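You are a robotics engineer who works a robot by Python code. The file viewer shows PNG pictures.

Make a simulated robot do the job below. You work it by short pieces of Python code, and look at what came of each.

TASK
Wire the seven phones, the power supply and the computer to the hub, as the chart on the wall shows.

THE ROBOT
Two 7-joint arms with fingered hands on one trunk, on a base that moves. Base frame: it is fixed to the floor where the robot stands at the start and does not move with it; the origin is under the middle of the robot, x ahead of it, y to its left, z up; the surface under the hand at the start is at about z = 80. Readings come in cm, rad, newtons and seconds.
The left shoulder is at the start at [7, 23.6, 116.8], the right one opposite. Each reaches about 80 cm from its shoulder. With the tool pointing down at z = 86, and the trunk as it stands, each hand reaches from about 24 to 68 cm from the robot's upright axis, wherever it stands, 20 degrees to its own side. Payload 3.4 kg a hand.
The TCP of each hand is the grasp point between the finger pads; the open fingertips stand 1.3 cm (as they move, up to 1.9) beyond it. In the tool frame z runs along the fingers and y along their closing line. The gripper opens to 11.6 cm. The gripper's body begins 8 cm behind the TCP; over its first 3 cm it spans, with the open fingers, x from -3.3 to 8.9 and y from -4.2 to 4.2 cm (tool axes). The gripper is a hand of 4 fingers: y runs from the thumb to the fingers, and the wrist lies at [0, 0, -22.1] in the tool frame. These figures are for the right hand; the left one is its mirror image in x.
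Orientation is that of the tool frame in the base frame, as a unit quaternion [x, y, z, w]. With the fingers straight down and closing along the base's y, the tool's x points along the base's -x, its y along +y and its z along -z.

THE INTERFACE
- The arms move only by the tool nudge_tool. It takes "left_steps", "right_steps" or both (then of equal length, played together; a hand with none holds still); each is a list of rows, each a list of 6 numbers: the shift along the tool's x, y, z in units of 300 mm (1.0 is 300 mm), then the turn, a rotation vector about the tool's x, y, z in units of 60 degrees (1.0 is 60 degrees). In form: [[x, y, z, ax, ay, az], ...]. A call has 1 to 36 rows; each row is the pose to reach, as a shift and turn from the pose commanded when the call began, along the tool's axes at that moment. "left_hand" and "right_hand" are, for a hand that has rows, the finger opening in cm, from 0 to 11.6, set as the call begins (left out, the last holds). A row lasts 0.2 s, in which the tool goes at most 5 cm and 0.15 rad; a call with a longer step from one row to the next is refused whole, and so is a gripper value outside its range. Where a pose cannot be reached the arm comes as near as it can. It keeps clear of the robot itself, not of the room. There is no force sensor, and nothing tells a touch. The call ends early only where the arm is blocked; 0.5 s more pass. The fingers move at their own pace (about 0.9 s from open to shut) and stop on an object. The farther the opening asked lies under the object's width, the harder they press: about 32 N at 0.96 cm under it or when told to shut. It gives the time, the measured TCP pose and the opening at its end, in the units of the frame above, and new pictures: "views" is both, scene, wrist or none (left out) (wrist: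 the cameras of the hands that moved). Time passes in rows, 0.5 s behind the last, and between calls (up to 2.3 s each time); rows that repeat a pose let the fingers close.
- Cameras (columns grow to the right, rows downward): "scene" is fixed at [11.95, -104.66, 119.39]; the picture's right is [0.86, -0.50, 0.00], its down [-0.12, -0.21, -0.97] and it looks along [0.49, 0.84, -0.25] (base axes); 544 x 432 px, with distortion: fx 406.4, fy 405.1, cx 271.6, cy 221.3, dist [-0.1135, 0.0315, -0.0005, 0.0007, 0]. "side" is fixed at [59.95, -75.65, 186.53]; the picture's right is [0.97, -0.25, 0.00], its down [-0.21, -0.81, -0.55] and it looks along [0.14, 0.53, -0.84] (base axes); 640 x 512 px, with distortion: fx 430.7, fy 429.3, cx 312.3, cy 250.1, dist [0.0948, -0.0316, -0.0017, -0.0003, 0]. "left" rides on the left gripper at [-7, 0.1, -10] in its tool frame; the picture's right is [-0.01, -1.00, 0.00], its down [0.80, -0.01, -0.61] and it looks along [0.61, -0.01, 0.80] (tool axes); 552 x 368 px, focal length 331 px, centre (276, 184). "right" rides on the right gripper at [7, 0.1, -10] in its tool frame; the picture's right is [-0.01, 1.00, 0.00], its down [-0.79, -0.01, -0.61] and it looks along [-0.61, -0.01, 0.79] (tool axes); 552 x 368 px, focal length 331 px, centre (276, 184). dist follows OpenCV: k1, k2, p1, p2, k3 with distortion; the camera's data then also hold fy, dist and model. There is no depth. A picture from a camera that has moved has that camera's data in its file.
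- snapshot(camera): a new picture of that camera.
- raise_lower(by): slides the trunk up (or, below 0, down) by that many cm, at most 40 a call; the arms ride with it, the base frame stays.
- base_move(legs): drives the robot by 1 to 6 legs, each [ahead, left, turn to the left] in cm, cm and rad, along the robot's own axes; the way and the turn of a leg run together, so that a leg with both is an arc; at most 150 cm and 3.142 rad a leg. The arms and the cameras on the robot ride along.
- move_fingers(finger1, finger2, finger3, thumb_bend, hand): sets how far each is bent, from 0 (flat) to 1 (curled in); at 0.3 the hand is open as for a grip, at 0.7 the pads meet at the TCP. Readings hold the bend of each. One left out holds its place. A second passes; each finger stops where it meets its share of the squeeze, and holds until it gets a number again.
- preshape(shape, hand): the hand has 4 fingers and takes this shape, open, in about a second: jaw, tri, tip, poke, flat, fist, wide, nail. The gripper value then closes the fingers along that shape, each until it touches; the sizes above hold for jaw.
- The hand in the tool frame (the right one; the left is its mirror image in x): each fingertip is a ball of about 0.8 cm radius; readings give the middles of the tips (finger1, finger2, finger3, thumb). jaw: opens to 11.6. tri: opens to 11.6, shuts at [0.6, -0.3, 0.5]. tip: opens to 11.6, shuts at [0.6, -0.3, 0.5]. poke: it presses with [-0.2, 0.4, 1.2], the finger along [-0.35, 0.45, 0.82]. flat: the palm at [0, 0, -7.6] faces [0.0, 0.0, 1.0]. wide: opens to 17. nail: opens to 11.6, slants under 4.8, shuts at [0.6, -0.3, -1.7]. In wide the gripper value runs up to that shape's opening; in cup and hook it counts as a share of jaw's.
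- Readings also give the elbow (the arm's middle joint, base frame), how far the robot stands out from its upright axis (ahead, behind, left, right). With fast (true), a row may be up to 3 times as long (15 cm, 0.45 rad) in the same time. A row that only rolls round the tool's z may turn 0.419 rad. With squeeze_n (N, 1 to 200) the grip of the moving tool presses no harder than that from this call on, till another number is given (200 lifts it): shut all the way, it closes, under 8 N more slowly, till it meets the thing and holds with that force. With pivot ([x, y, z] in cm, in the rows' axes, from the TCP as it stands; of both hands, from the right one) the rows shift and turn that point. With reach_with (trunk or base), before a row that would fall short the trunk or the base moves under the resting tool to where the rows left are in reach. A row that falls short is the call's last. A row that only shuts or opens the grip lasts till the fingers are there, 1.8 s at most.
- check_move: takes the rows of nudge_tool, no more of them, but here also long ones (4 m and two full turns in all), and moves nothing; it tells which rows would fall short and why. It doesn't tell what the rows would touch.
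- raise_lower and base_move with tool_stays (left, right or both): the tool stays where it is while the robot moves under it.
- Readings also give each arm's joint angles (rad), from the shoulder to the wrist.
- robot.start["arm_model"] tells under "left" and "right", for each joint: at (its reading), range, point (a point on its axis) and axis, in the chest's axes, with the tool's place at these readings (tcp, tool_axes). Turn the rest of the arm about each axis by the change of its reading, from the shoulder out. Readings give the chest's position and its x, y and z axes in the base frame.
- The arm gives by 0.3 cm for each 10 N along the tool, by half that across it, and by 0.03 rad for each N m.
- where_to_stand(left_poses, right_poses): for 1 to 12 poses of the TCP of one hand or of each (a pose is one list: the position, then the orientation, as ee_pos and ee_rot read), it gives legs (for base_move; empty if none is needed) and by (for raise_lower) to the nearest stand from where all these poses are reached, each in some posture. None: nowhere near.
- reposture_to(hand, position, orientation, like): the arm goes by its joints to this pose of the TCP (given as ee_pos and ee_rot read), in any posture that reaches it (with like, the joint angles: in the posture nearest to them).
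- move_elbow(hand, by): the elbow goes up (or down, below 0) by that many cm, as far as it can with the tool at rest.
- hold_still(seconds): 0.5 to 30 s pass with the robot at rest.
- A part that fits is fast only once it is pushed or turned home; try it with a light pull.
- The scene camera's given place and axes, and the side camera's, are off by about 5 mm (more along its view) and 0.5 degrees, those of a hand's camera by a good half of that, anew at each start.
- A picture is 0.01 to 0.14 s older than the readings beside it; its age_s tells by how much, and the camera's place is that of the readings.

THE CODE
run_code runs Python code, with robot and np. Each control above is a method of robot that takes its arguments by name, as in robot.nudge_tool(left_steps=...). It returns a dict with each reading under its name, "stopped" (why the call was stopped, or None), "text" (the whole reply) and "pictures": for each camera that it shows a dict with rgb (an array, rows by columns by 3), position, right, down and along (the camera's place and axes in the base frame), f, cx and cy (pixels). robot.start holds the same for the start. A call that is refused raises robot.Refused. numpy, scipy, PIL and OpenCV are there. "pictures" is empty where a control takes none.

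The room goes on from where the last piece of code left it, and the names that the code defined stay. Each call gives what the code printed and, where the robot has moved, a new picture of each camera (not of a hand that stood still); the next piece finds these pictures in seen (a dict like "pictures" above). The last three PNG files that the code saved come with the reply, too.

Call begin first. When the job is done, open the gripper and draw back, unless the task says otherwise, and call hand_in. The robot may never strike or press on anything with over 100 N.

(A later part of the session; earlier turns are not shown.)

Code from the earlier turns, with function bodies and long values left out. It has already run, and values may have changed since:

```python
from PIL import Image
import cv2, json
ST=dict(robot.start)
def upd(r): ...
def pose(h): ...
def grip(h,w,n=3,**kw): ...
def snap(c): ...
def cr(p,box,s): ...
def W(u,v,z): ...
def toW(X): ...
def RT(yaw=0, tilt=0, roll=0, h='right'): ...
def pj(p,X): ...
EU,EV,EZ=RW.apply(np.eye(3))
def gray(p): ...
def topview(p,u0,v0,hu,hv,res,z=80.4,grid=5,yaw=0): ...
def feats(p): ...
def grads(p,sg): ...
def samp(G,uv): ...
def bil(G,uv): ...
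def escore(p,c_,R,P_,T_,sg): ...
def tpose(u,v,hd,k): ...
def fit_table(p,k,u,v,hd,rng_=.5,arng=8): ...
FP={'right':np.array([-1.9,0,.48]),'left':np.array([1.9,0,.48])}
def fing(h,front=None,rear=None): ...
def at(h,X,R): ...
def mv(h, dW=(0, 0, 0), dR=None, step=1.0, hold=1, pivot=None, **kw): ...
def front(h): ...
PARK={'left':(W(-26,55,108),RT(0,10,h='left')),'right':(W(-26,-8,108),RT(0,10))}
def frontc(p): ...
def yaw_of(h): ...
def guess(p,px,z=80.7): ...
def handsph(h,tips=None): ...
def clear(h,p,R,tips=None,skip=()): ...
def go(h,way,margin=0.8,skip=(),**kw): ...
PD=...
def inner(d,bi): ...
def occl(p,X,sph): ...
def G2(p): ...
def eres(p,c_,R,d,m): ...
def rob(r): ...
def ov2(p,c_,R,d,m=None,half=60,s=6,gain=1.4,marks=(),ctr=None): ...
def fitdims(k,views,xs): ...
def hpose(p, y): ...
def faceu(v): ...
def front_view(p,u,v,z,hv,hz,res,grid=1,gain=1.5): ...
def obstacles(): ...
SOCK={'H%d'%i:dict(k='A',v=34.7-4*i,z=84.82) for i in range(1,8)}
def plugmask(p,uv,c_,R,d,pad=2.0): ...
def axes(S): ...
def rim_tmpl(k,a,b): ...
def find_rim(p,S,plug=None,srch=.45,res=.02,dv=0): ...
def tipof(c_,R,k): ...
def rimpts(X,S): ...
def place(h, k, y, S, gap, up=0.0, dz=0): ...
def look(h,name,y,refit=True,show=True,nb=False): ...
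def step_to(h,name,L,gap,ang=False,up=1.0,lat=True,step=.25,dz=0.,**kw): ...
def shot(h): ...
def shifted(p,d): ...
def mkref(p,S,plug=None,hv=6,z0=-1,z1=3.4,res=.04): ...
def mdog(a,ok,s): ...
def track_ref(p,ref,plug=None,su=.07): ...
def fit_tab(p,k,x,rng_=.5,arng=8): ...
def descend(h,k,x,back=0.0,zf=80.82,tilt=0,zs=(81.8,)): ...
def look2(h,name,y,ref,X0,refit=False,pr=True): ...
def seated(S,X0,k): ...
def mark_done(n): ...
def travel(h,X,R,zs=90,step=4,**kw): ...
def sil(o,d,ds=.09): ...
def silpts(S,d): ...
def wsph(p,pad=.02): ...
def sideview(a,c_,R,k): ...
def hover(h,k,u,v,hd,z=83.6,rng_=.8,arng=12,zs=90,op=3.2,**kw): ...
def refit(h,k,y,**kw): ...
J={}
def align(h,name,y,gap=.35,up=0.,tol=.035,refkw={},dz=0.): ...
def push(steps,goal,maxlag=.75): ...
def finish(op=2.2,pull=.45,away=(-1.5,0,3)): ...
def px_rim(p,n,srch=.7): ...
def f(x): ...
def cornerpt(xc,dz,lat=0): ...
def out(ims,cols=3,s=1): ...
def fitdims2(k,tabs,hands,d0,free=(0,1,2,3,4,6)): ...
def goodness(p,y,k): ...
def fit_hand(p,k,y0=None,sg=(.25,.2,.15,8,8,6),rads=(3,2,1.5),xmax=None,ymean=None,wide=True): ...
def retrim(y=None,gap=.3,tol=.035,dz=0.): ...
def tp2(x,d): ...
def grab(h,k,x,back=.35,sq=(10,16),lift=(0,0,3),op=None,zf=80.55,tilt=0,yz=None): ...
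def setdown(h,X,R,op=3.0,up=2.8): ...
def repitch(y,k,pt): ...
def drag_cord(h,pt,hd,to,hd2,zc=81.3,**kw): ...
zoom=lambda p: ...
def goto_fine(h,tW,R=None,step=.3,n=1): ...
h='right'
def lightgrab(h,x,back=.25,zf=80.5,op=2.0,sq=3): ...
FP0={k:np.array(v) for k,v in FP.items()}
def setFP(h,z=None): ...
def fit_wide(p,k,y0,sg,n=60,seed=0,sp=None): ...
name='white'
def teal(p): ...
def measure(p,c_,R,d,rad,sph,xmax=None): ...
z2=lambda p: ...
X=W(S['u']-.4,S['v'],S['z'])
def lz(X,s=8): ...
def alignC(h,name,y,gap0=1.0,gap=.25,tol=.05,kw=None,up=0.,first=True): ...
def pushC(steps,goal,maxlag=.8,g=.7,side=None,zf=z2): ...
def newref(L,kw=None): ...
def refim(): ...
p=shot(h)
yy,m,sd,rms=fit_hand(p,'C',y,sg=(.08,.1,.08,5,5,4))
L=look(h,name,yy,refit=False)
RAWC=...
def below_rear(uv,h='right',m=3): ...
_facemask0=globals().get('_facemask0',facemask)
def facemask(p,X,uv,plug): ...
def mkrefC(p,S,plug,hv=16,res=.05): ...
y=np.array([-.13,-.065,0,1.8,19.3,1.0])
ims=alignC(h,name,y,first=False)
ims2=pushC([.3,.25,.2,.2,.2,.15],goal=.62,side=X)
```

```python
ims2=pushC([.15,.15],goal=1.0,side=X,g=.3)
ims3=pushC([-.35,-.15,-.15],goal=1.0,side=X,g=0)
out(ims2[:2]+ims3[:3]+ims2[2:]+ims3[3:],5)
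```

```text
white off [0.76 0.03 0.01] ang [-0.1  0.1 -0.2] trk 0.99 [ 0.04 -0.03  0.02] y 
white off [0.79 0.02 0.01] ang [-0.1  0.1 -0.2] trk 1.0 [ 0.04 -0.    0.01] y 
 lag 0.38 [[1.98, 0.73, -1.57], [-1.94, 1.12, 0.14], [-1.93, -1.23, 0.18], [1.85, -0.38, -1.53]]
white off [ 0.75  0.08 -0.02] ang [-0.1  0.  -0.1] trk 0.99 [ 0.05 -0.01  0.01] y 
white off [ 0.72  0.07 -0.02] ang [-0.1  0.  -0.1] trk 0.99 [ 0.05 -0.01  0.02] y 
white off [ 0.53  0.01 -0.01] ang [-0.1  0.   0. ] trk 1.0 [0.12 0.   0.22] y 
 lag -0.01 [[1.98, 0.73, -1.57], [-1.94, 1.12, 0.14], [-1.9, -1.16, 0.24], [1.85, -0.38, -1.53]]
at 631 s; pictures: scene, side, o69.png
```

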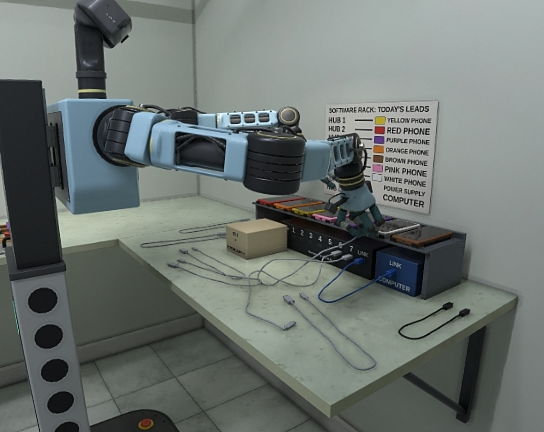

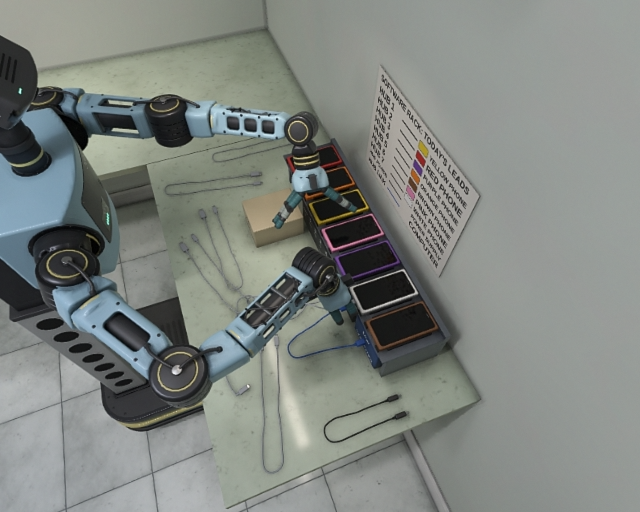

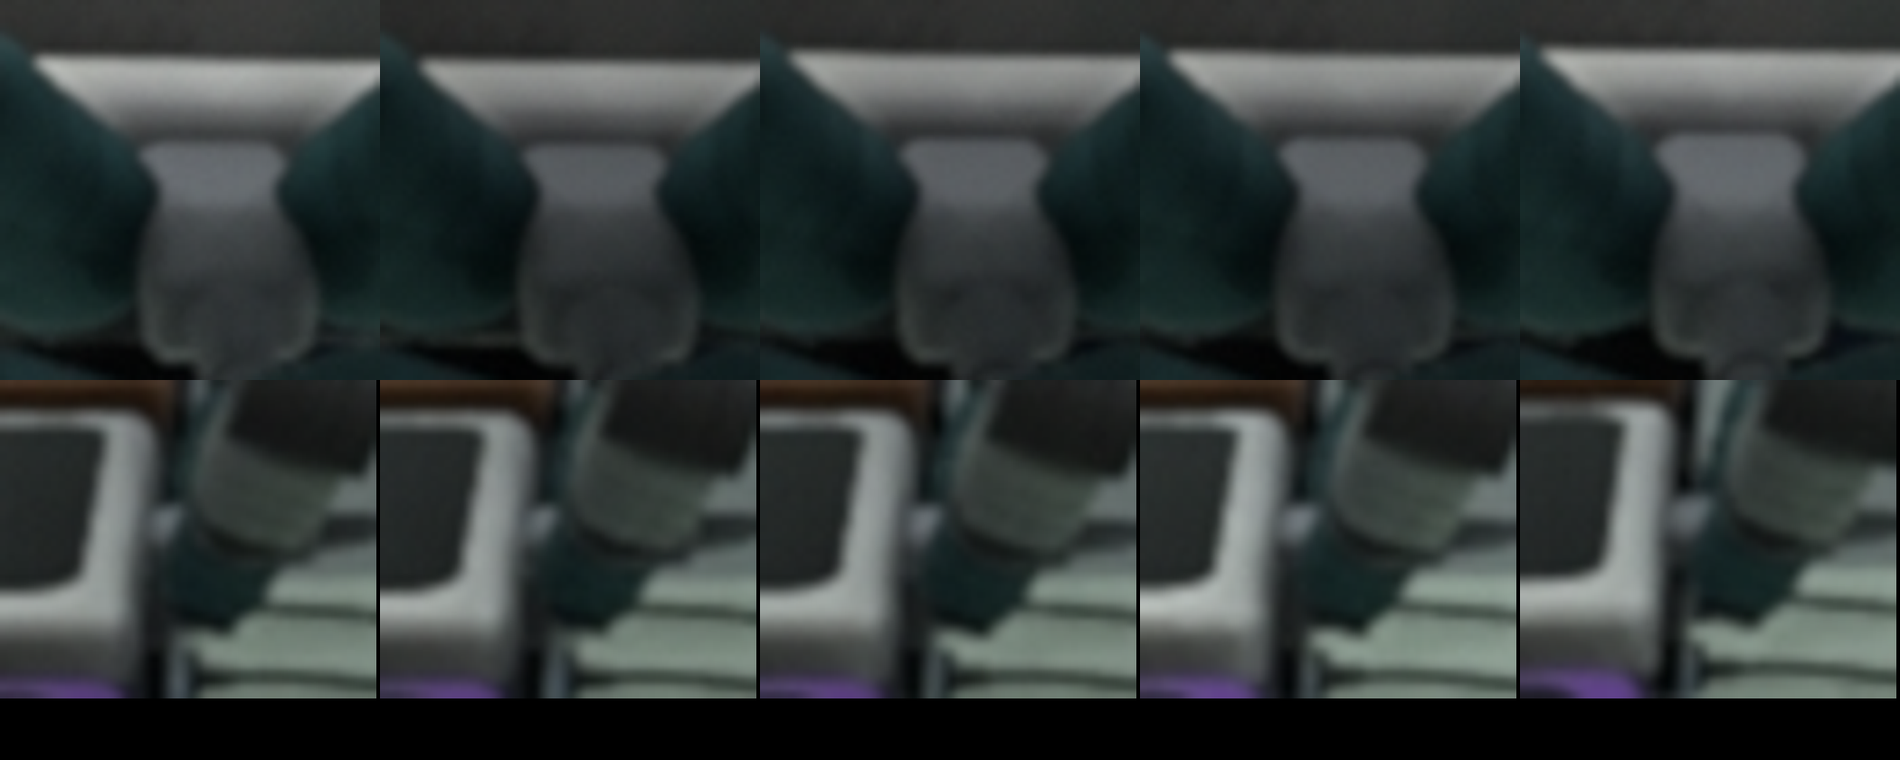

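```python
ims3=pushC([-.15],goal=1.0,side=X,g=0)
ims2=pushC([.3,.3,-.3],goal=1.0,side=X,g=0)
def releaseC(h,name,away=(-2.0,0,2.5),op=2.8):
    upd(robot.nudge_tool(**{h+'_steps':[[0]*6]},squeeze_n=32))
    fing(h,front=.6);print(ST[h+'_fingertips'])
    grip(h,op,4,squeeze_n=32);print(ST[h+'_fingertips'],ST[h+'_shape'])
    FP[h]=FP0[h].copy();J['pushing']=False
    mv(h,(-.3,0,1.3),step=.7,hold=0);mv(h,away,step=1.5,hold=0);mark_done(name)
releaseC(h,name)
p=shot(h)
out([ims3[0],ims2[1],ims2[2],cr(p,(196,100,356,260),2.6),ims3[1],ims2[4],ims2[5],lz(X)],4)
```

```text
white off [ 0.48  0.03 -0.02] ang [-0.1 -0.   0. ] trk 1.0 [ 0.11 -0.    0.23] y 
 lag -0.11 [[1.98, 0.73, -1.57], [-1.94, 1.12, 0.14], [-1.9, -1.16, 0.24], [1.85, -0.38, -1.53]]
white off [ 0.53  0.05 -0.03] ang [-0.1  0.  -0.1] trk 0.99 [ 0.11 -0.    0.22] y 
white off [ 0.73  0.08 -0.02] ang [-0.   0.1 -0.2] trk 0.99 [-0.   -0.07  0.1 ] y 
white off [ 0.72  0.08 -0.  ] ang [-0.   0.  -0.2] trk 0.99 [ 0.01 -0.07  0.1 ] y 
 lag -0.05 [[1.98, 0.73, -1.57], [-1.94, 1.12, 0.14], [-1.9, -1.32, 0.18], [1.85, -0.38, -1.53]]
[[1.98, 0.73, -1.57], [-1.95, 2.5, 0.48], [-1.86, -2.21, 0.3], [1.85, -0.38, -1.53]]
[[1.92, 2.19, -1.78], [-1.98, 2.23, -1.73], [-1.88, -2.23, -1.73], [1.91, -2.19, -1.71]] nail
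at 639 s; pictures: scene, right, side, o70.png
```

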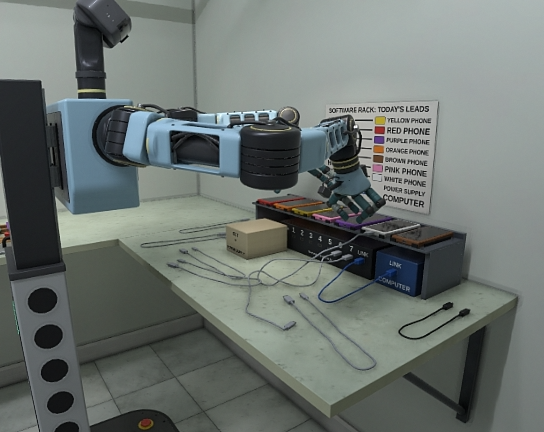

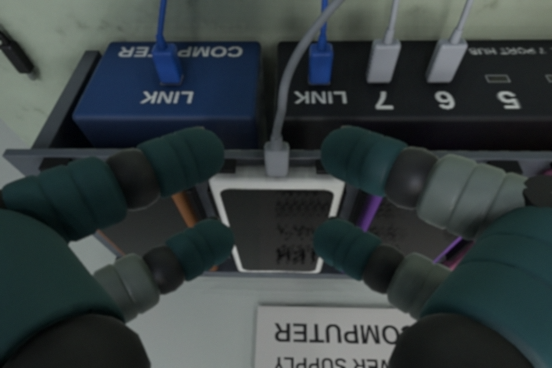

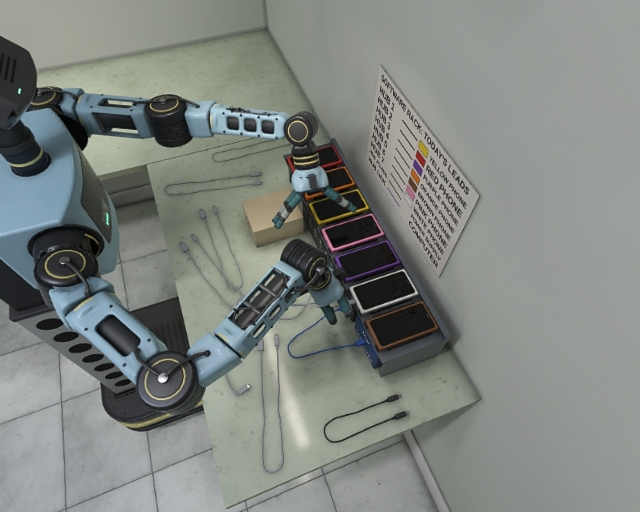

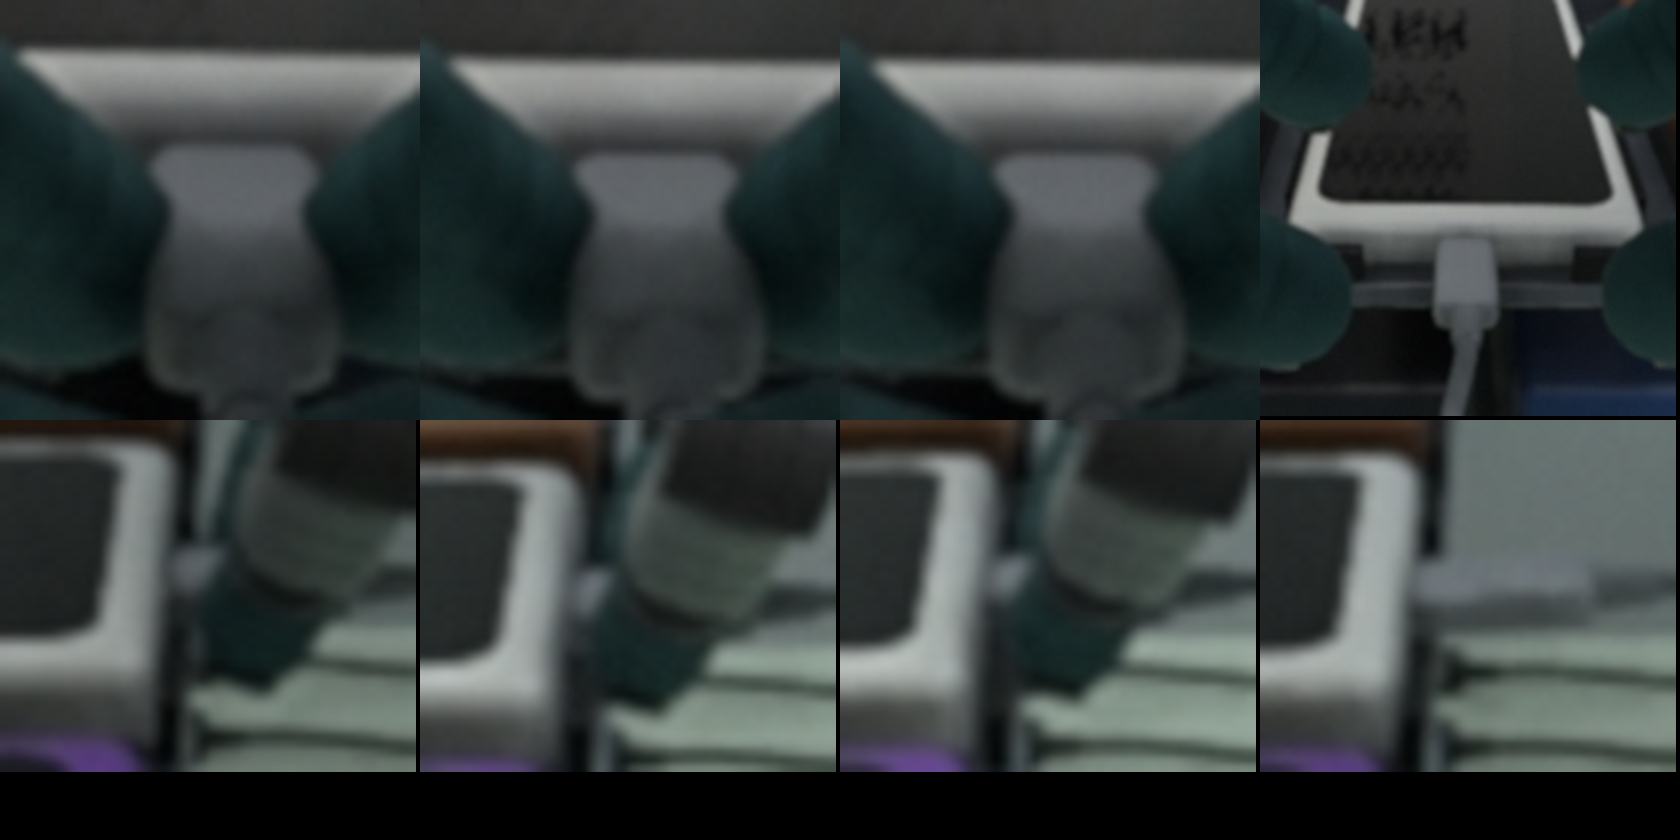

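```python
J['modeC']=False
pl0,Rl0=pose('left')
go('left',[(pl0+12*EV+5*EZ-6*EU,Rl0),PARK['left']],step=4,hold=0,quiet=True)
print(ST['left_joint angles'],toW(pose('left')[0]))
go(h,[at(h,W(-12,2,100),RT(0,10)),at(h,W(-18,8,104),RT(0,-15))],step=4,hold=2,quiet=True)
p=shot(h);print(front(h),ST['right_joint angles'])
s1=snap('side')
Image.fromarray(topview(s1,-15,25,30,55,.07,z=80.2)).save('top.png')
Image.fromarray(p['rgb']).resize((1104,736),Image.LANCZOS).save('a_r.png')
```

```text
[2.126, 1.127, -1.625, 2.354, 1.887, -1.66, -0.333] [-26.082  55.132 108.1  ]
[-17.912   8.077 104.069] [1.555, 1.058, -1.323, 1.815, 1.819, -1.974, -0.742]
at 647 s; pictures: scene, right, left, side, top.png, a_r.png
```

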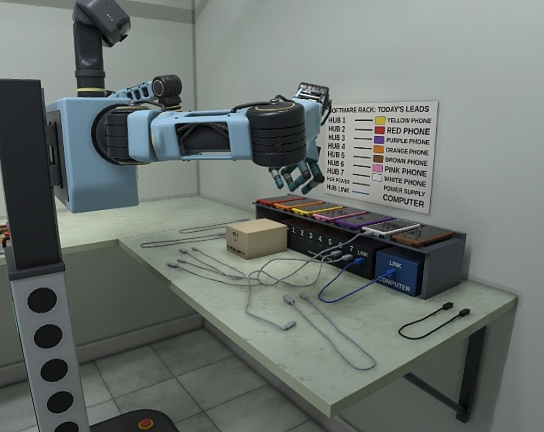

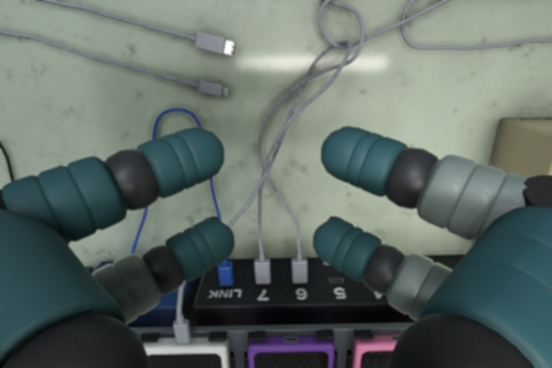

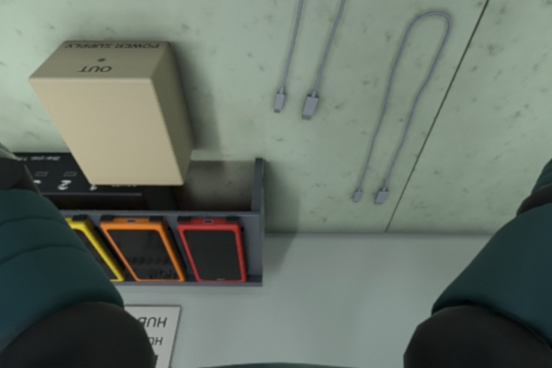

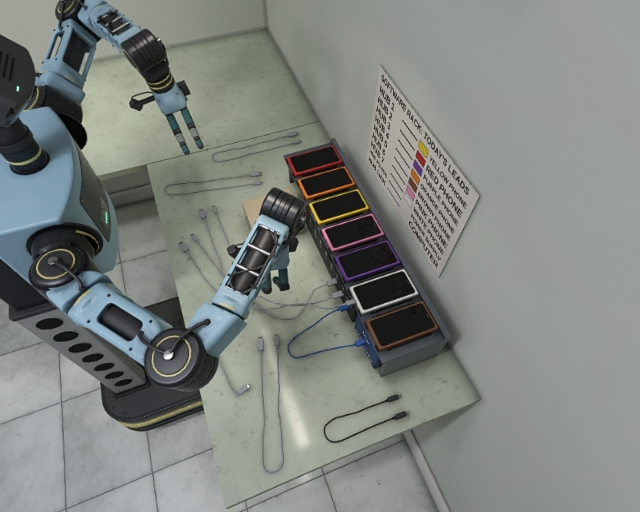

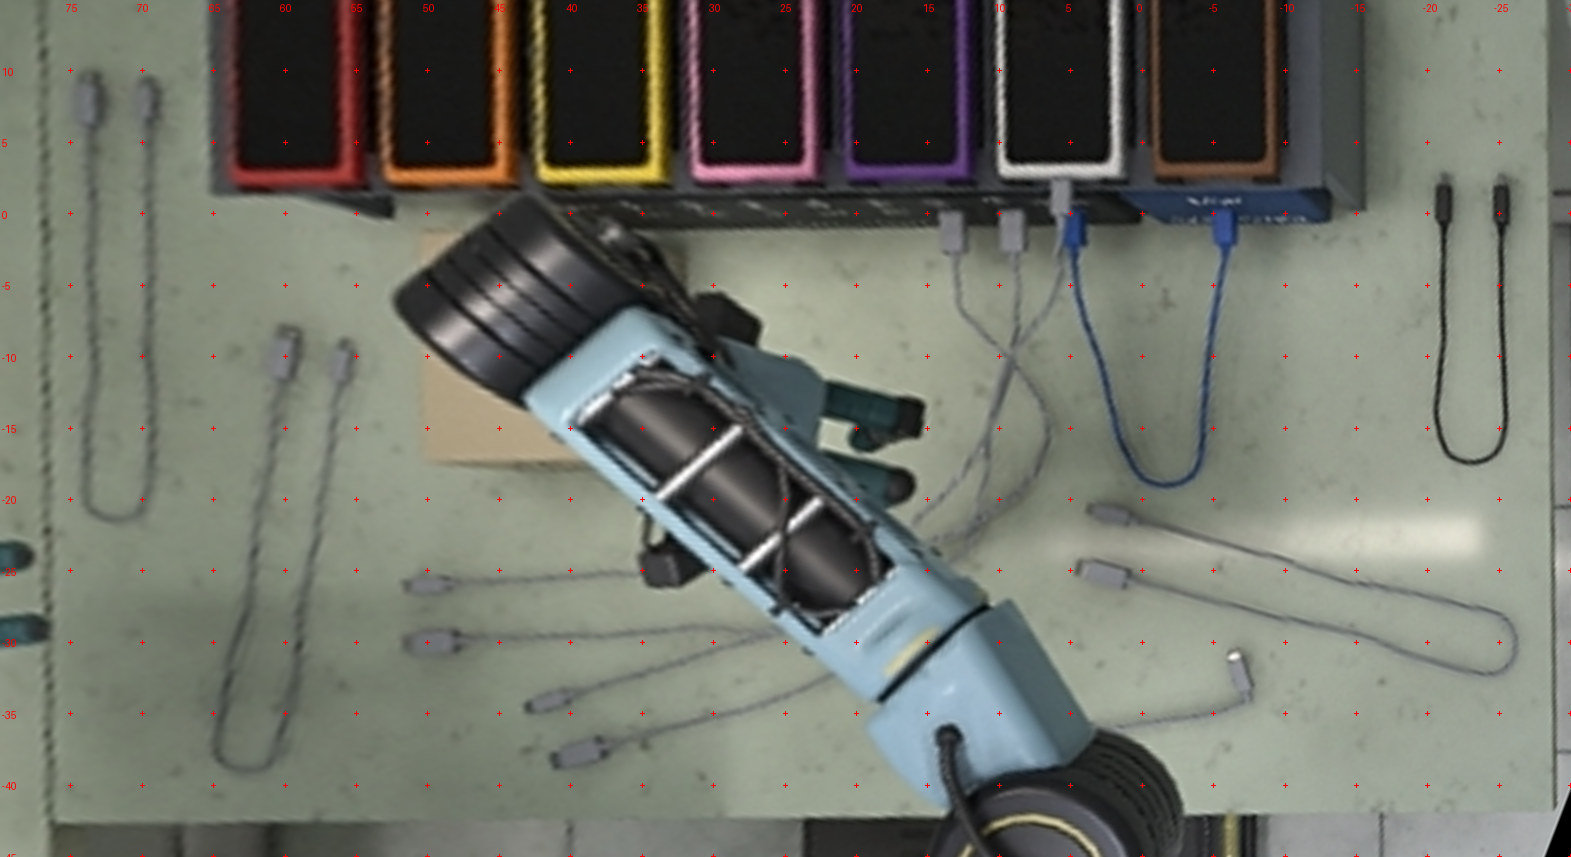

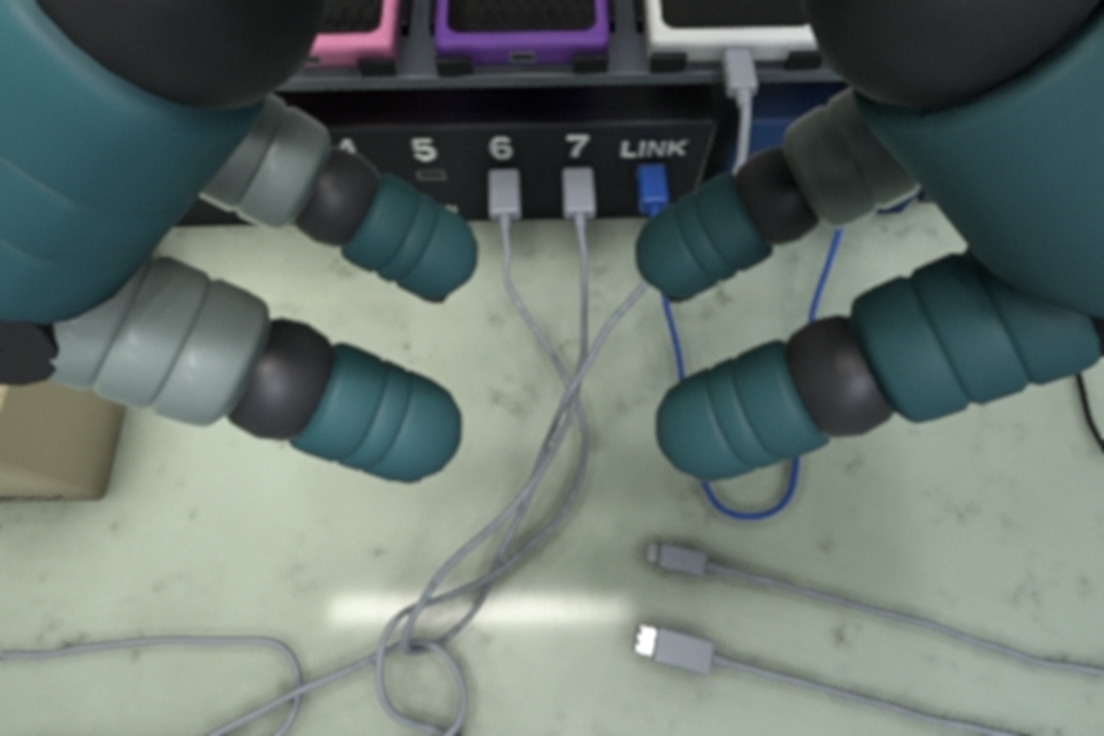

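```python
grip(h,9,2)
go(h,[at(h,W(-25,12,93),RT(70,-5))],step=4,hold=2,quiet=True)
p=shot(h);print(front(h),ST['right_joint angles'])
Image.fromarray(topview(p,-28,14,14,18,.03,z=80.3)).save('top.png')
```

```text
[-25.152  11.912  92.987] [1.353, 1.25, -1.47, 2.304, 1.433, -1.623, -1.742]
at 651 s; pictures: scene, right, side, top.png
```

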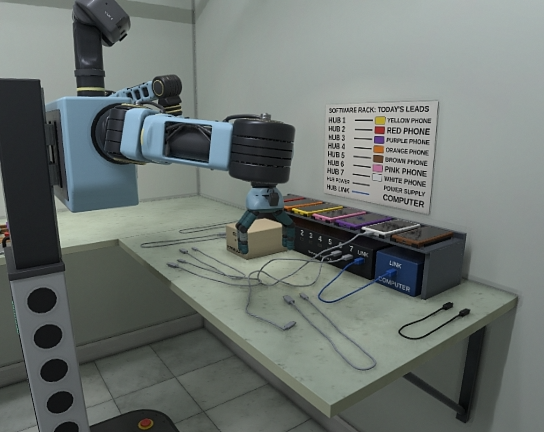

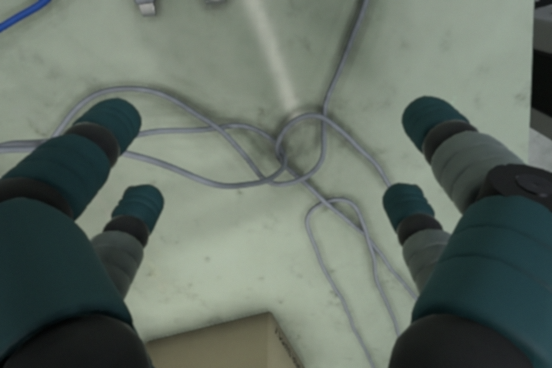

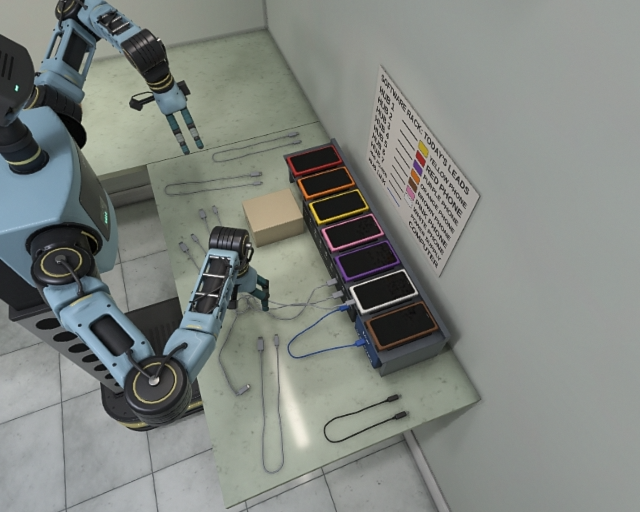

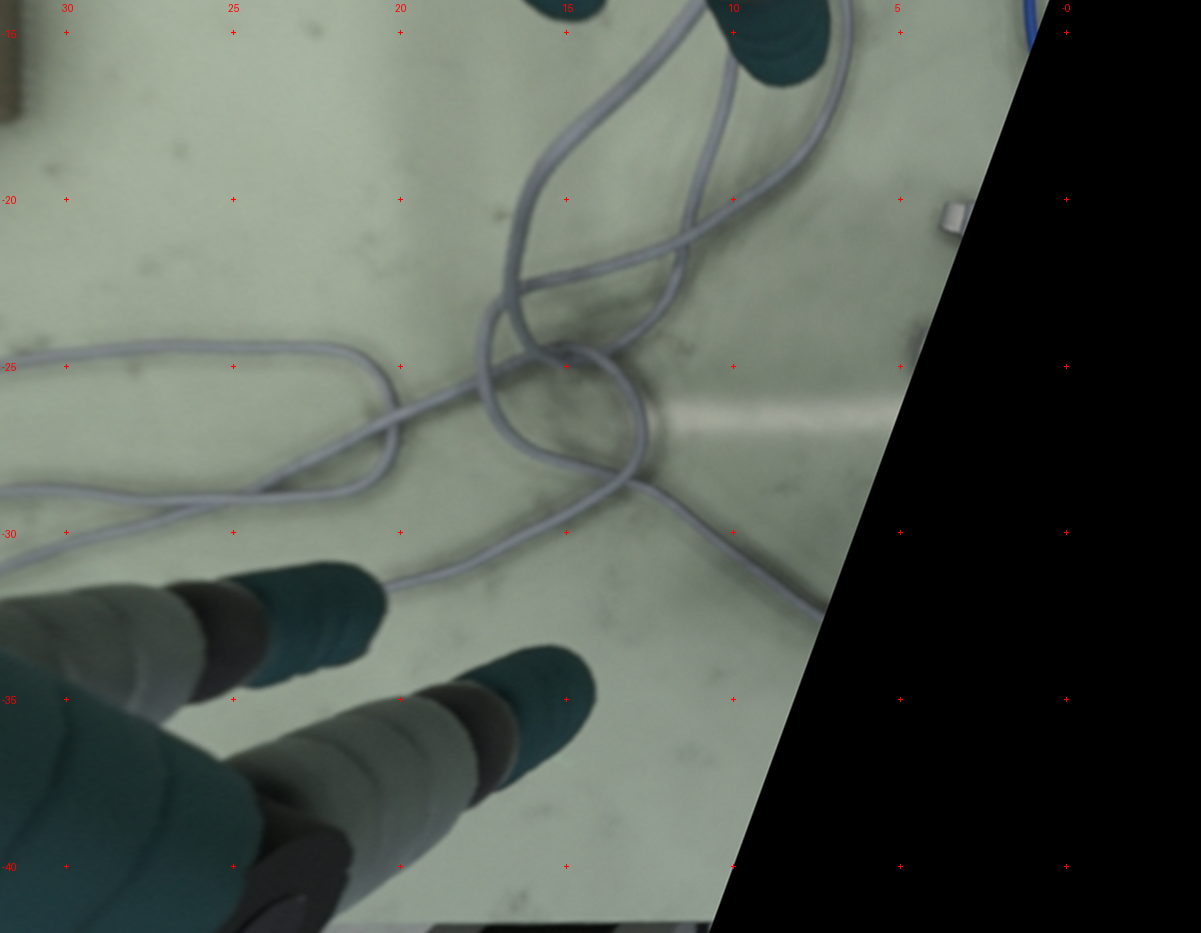

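```python
h='right';grip(h,3.2,2)
x,p,im=hover(h,'A',-25,2.3,75,zs=90)
y,ims=grab(h,'A',x,back=.45,zf=80.5,sq=(10,16))
out([im]+ims,3)
```

```text
hover [-25.     2.3   75.38] 0.45 142
 plug [-25.02   2.28  75.56] 0.36 142 move [ 0.08  0.01 -2.03] 0.8
 plug [-25.1    2.16  77.38] 0.54 49 move [-0.06  0.14 -0.97] 1.7
 closed [ 0.48 -0.08 -0.35 -0.83 -1.55 -1.28] 0.51 80.8 80.8 [[1.87, 0.79, -1.78], [-1.84, 1.4, -1.88], [-1.82, -1.36, -1.79], [1.92, -0.51, -1.68]]
 held [ 0.54 -0.07 -0.33 -0.81  0.15 -0.68] 0.32 [[1.93, 0.66, -1.79], [-1.9, 1.32, -1.83], [-1.82, -1.36, -1.79], [1.92, -0.51, -1.68]]
at 664 s; pictures: scene, right, side, o71.png
```

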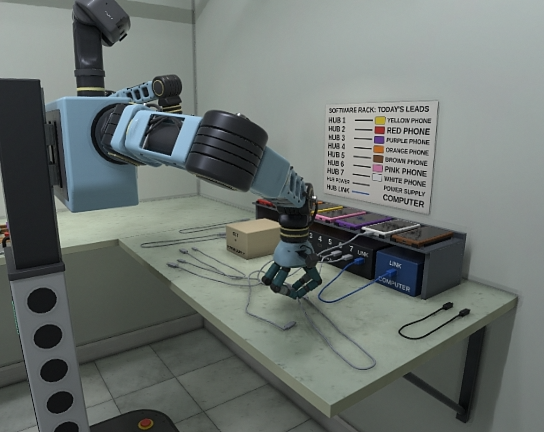

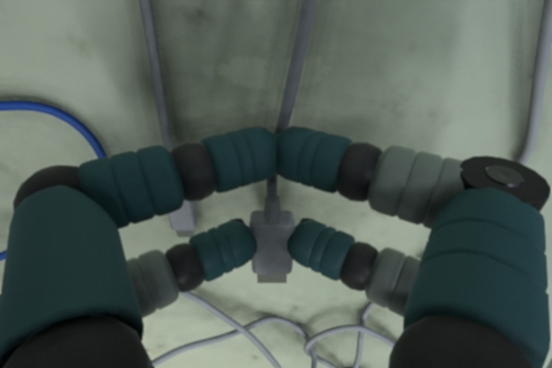

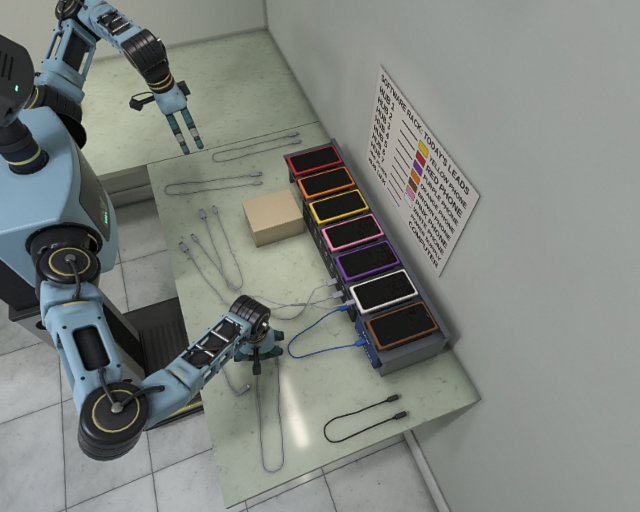

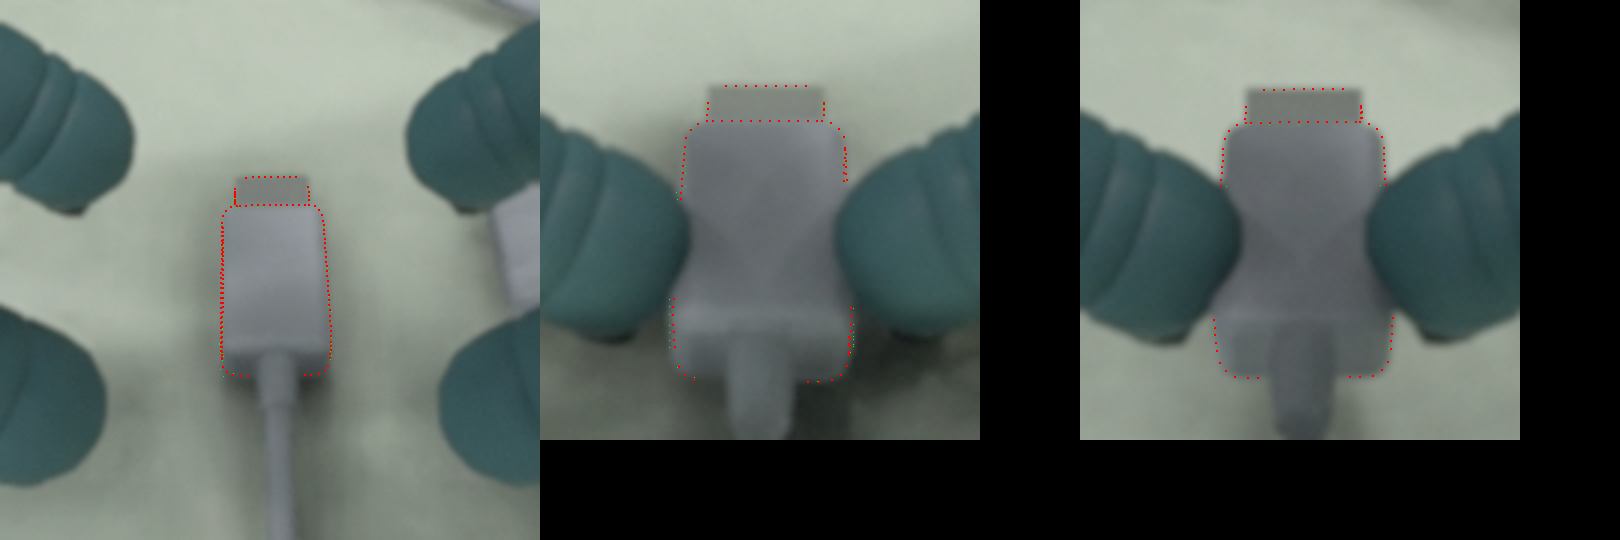

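```python
go(h,[at(h,W(-25,8,88),RT(70,0)),at(h,W(-23,18,88.5),RT(35,0)),at(h,W(-15,17.5,87.5),RT(5,0))],step=3,hold=1,quiet=True)
y,im=refit(h,'A',y,sg=(.12,.15,.05,5,5,5))
ims=[im]+align(h,'H5',y,up=1.5,tol=.05)
out(ims,3)
```

```text
fit [ 0.53 -0.07 -0.33 -0.31  0.08 -0.51] rms 0.32 70
H5 tip-socket [-1.386 -0.247 -0.19 ] ang [ 0.2 -1.4 -0.4] rim [0.88 1.  ] [-0.083  0.131] y [ 0.53 -0.07 -0.33 -0.31  0.08 -0.51]
H5 off [-0.84  0.02  0.11] ang [-0.  -1.4 -0.2] trk 0.97 [ 0.11 -0.16  0.16] y 
H5 off [-0.33  0.02  0.04] ang [ 0.  -1.3 -0.1] trk 0.98 [0.11 0.01 0.15] y
at 672 s; pictures: scene, right, side, o72.png
```

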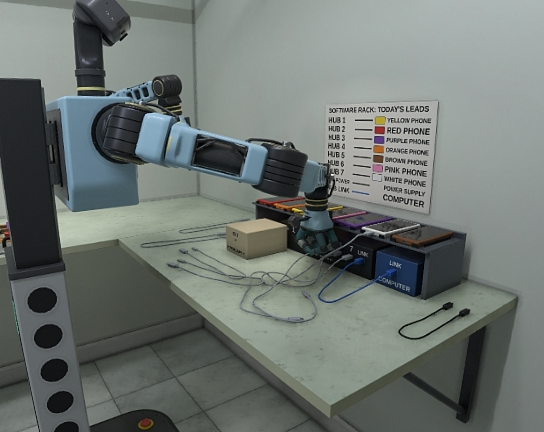

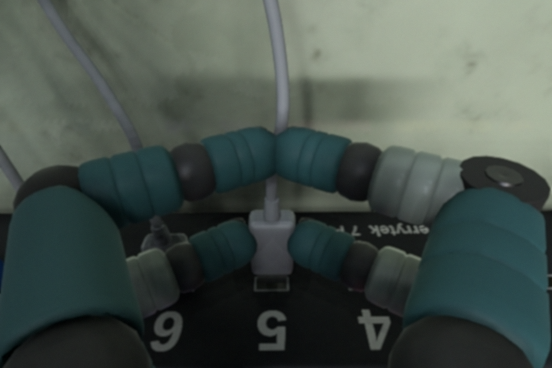

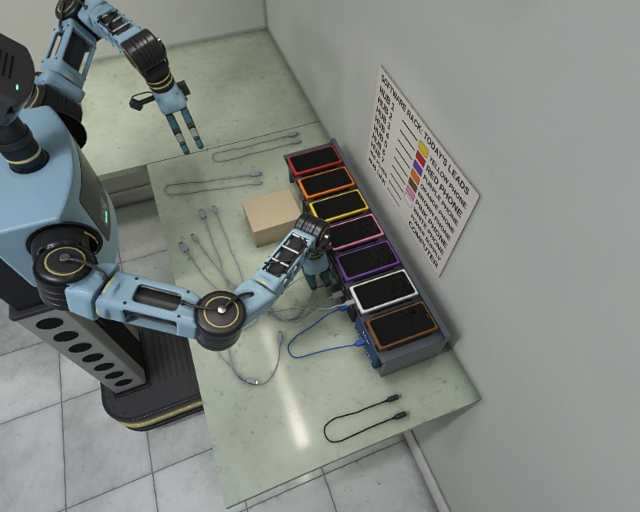

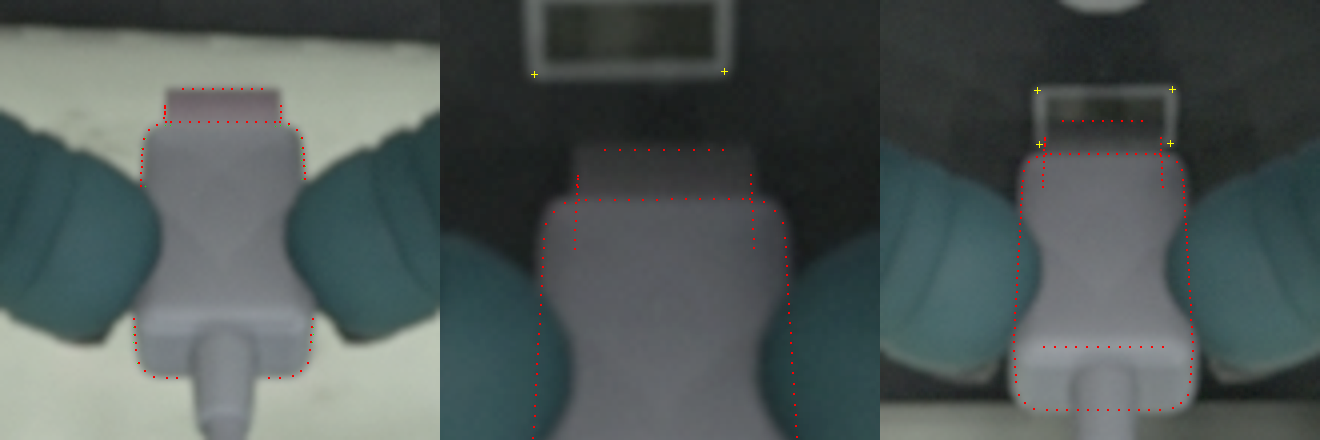

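```python
J['pushing']=False
ims=push([.35,.3,.3,.25,.25,.2],goal=.88)
out(ims,6)
```

```text
H5 off [0.1  0.08 0.05] ang [ 0.  -1.5 -0.2] trk 0.98 [-0.03  0.02  0.13] y 
H5 off [ 0.28  0.06 -0.01] ang [-0.  -1.4 -0.3] trk 0.98 [0.01 0.02 0.14] y 
H5 off [0.36 0.08 0.05] ang [ 0.1 -1.4 -0.2] trk 0.98 [ 0.08 -0.1   0.26] y 
H5 off [0.53 0.11 0.07] ang [ 0.  -1.5 -0.4] trk 0.98 [ 0.02 -0.17  0.13] y 
H5 off [0.79 0.06 0.08] ang [ 0.  -1.6 -0.3] trk 0.99 [ 0.08 -0.15  0.08] y 
H5 off [1.   0.03 0.1 ] ang [ 0.  -1.5 -0.3] trk 0.99 [-0.02 -0.09  0.07] y 
 lag 0.32 [[1.93, 0.66, -1.79], [-1.9, 1.32, -1.83], [-1.96, -1.42, -1.77], [1.89, -0.57, -1.79]]
at 676 s; pictures: scene, right, side, o73.png
```

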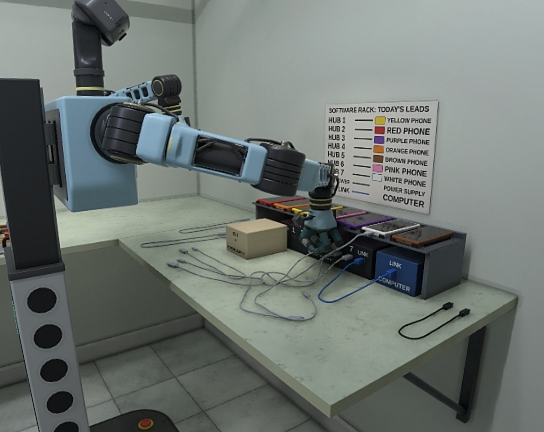

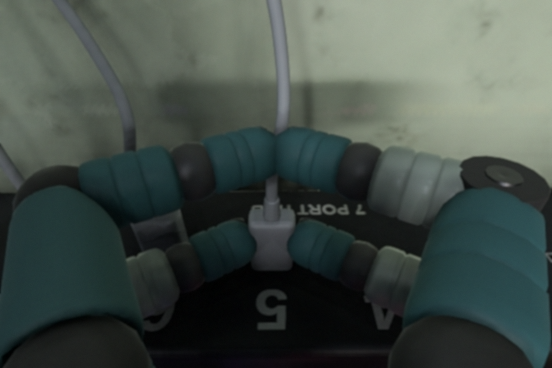

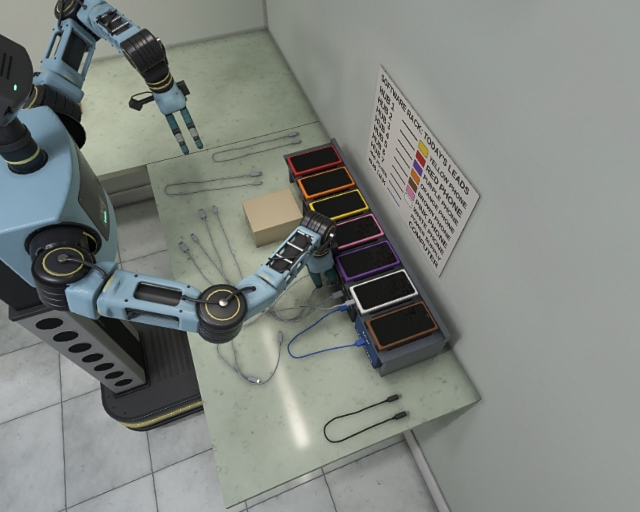

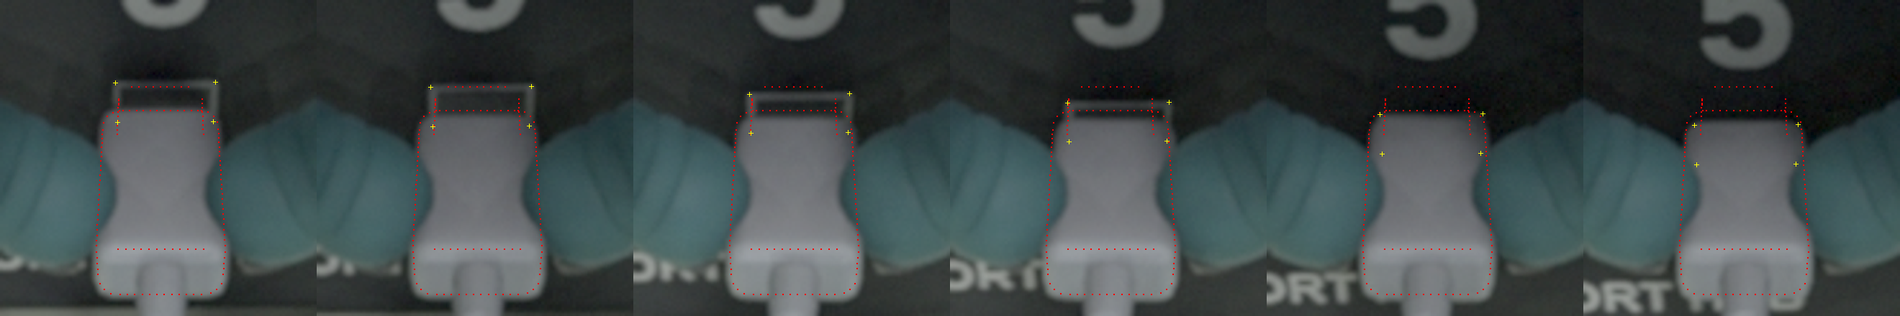

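```python
ims=finish(op=2.1)
go(h,[at(h,W(-10,14,95),RT(0,0)),at(h,W(-22,8,98),RT(20,-8))],step=4,hold=2,quiet=True,hand=9)
p=shot(h)
out(ims,1);Image.fromarray(topview(p,-23,3,20,24,.04,z=80.3)).save('top.png')
```

```text
at 685 s; pictures: scene, right, side, o74.png, top.png
```

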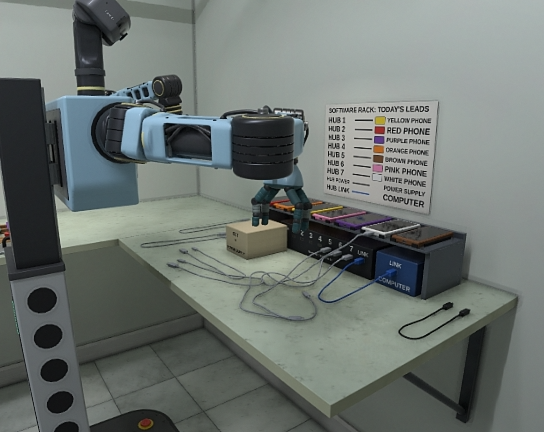

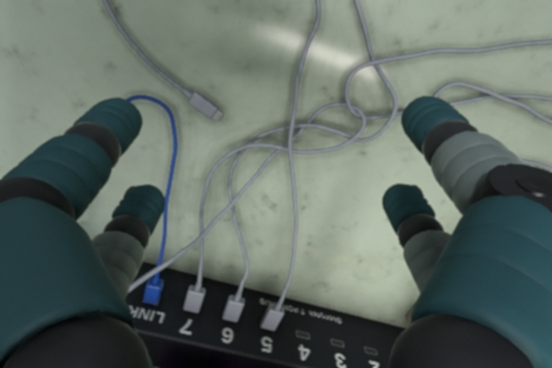

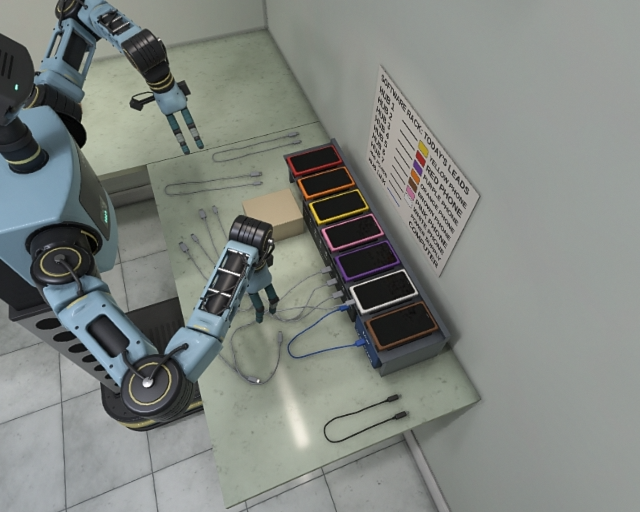

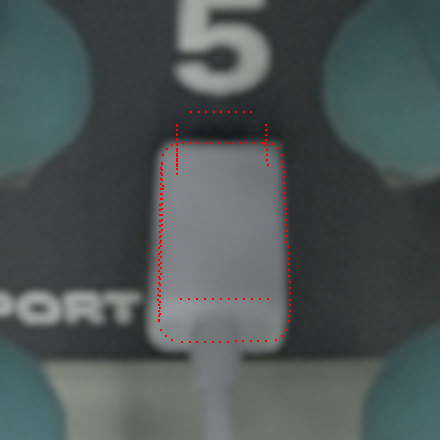

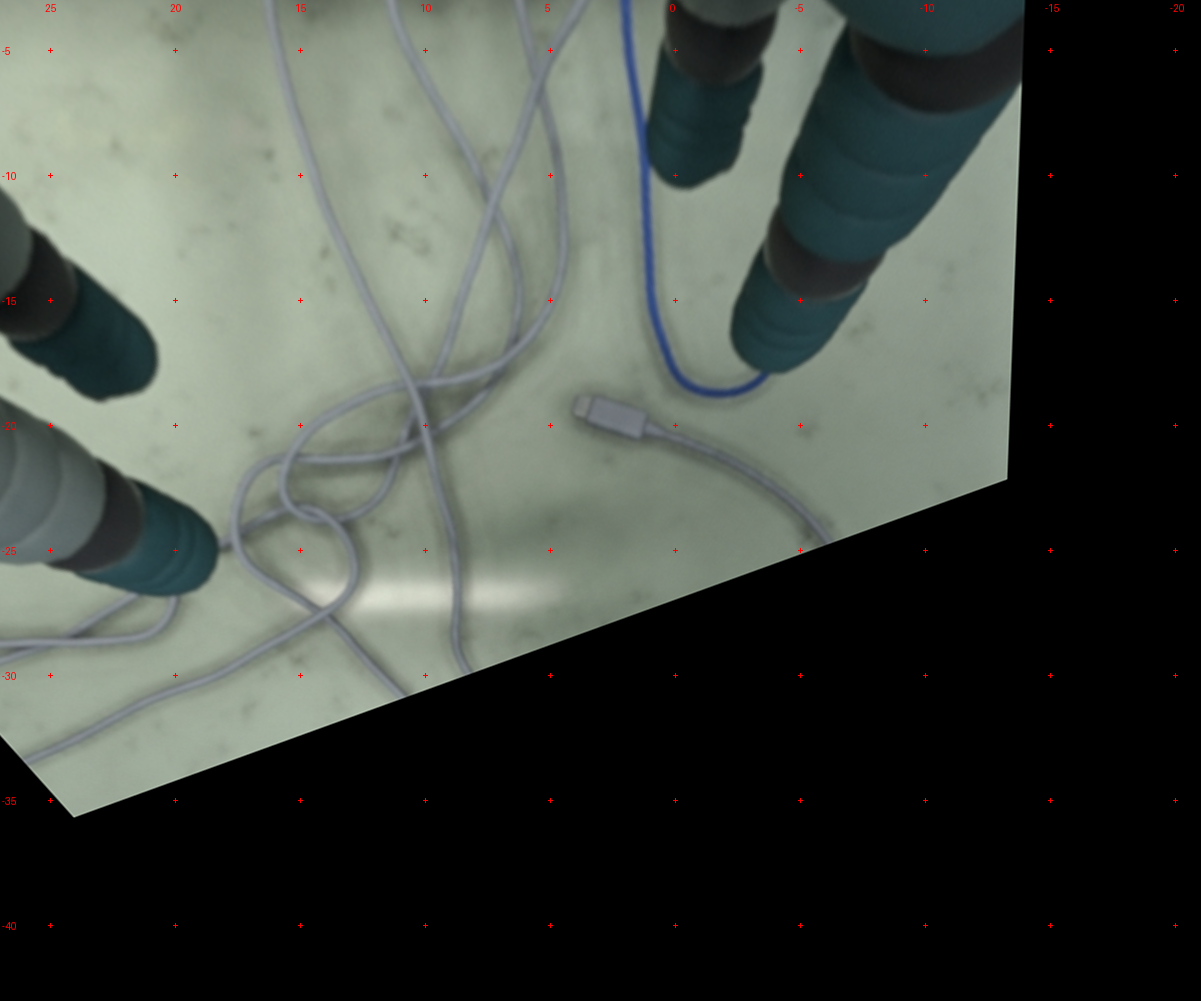

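```python
def cordgrab(h,x,back=.5,op=1.6,lift=4.0,zf=80.5,k='C'):
    grip(h,op,3,squeeze_n=32)
    x=descend(h,k,x,back=back,zf=zf,tilt=0,zs=(82.0,))
    ims=[cr(shot(h),(206,90,346,260),2.6)]
    grip(h,0,6,squeeze_n=10);print(ST[h+'_fingertips']);ims.append(cr(shot(h),(206,90,346,260),2.6))
    mv(h,(0,0,lift),step=.8,hold=0);ims.append(cr(shot(h),(206,90,346,260),2.6));print(ST[h+'_fingertips'])
    return ims
def openfront(h,b=.6):
    fing(h,front=b);upd(robot.nudge_tool(**{h+'_steps':[[0]*6]},squeeze_n=22))
    for i in range(3):
        t=np.array(ST[h+'_fingertips'])
        if t[1,1]-t[2,1]>3.9: break
        fing(h,front=b)
    setFP(h,.2);print(ST[h+'_fingertips'])
x,p,im=hover(h,'C',-19.6,2.3,76,zs=90,op=2.4)
ims=[im]+cordgrab(h,x)
out(ims,4)
```

```text
hover [-19.77   2.44  70.85] 0.9 114
 plug [-19.74   2.42  71.91] 0.75 88 move [-0.25  0.37 -1.31] 4.1
 plug [-19.77   2.46  71.55] 0.53 118 move [ 0.18  0.03 -1.52] 0.5
[[1.95, 0.66, -1.73], [-1.93, 1.12, -1.9], [-1.91, -1.12, -1.84], [1.96, -0.46, -1.7]]
[[1.95, 0.66, -1.73], [-1.84, 1.0, -1.92], [-1.89, -0.86, -1.95], [1.96, -0.46, -1.7]]
at 697 s; pictures: scene, right, side, o75.png
```

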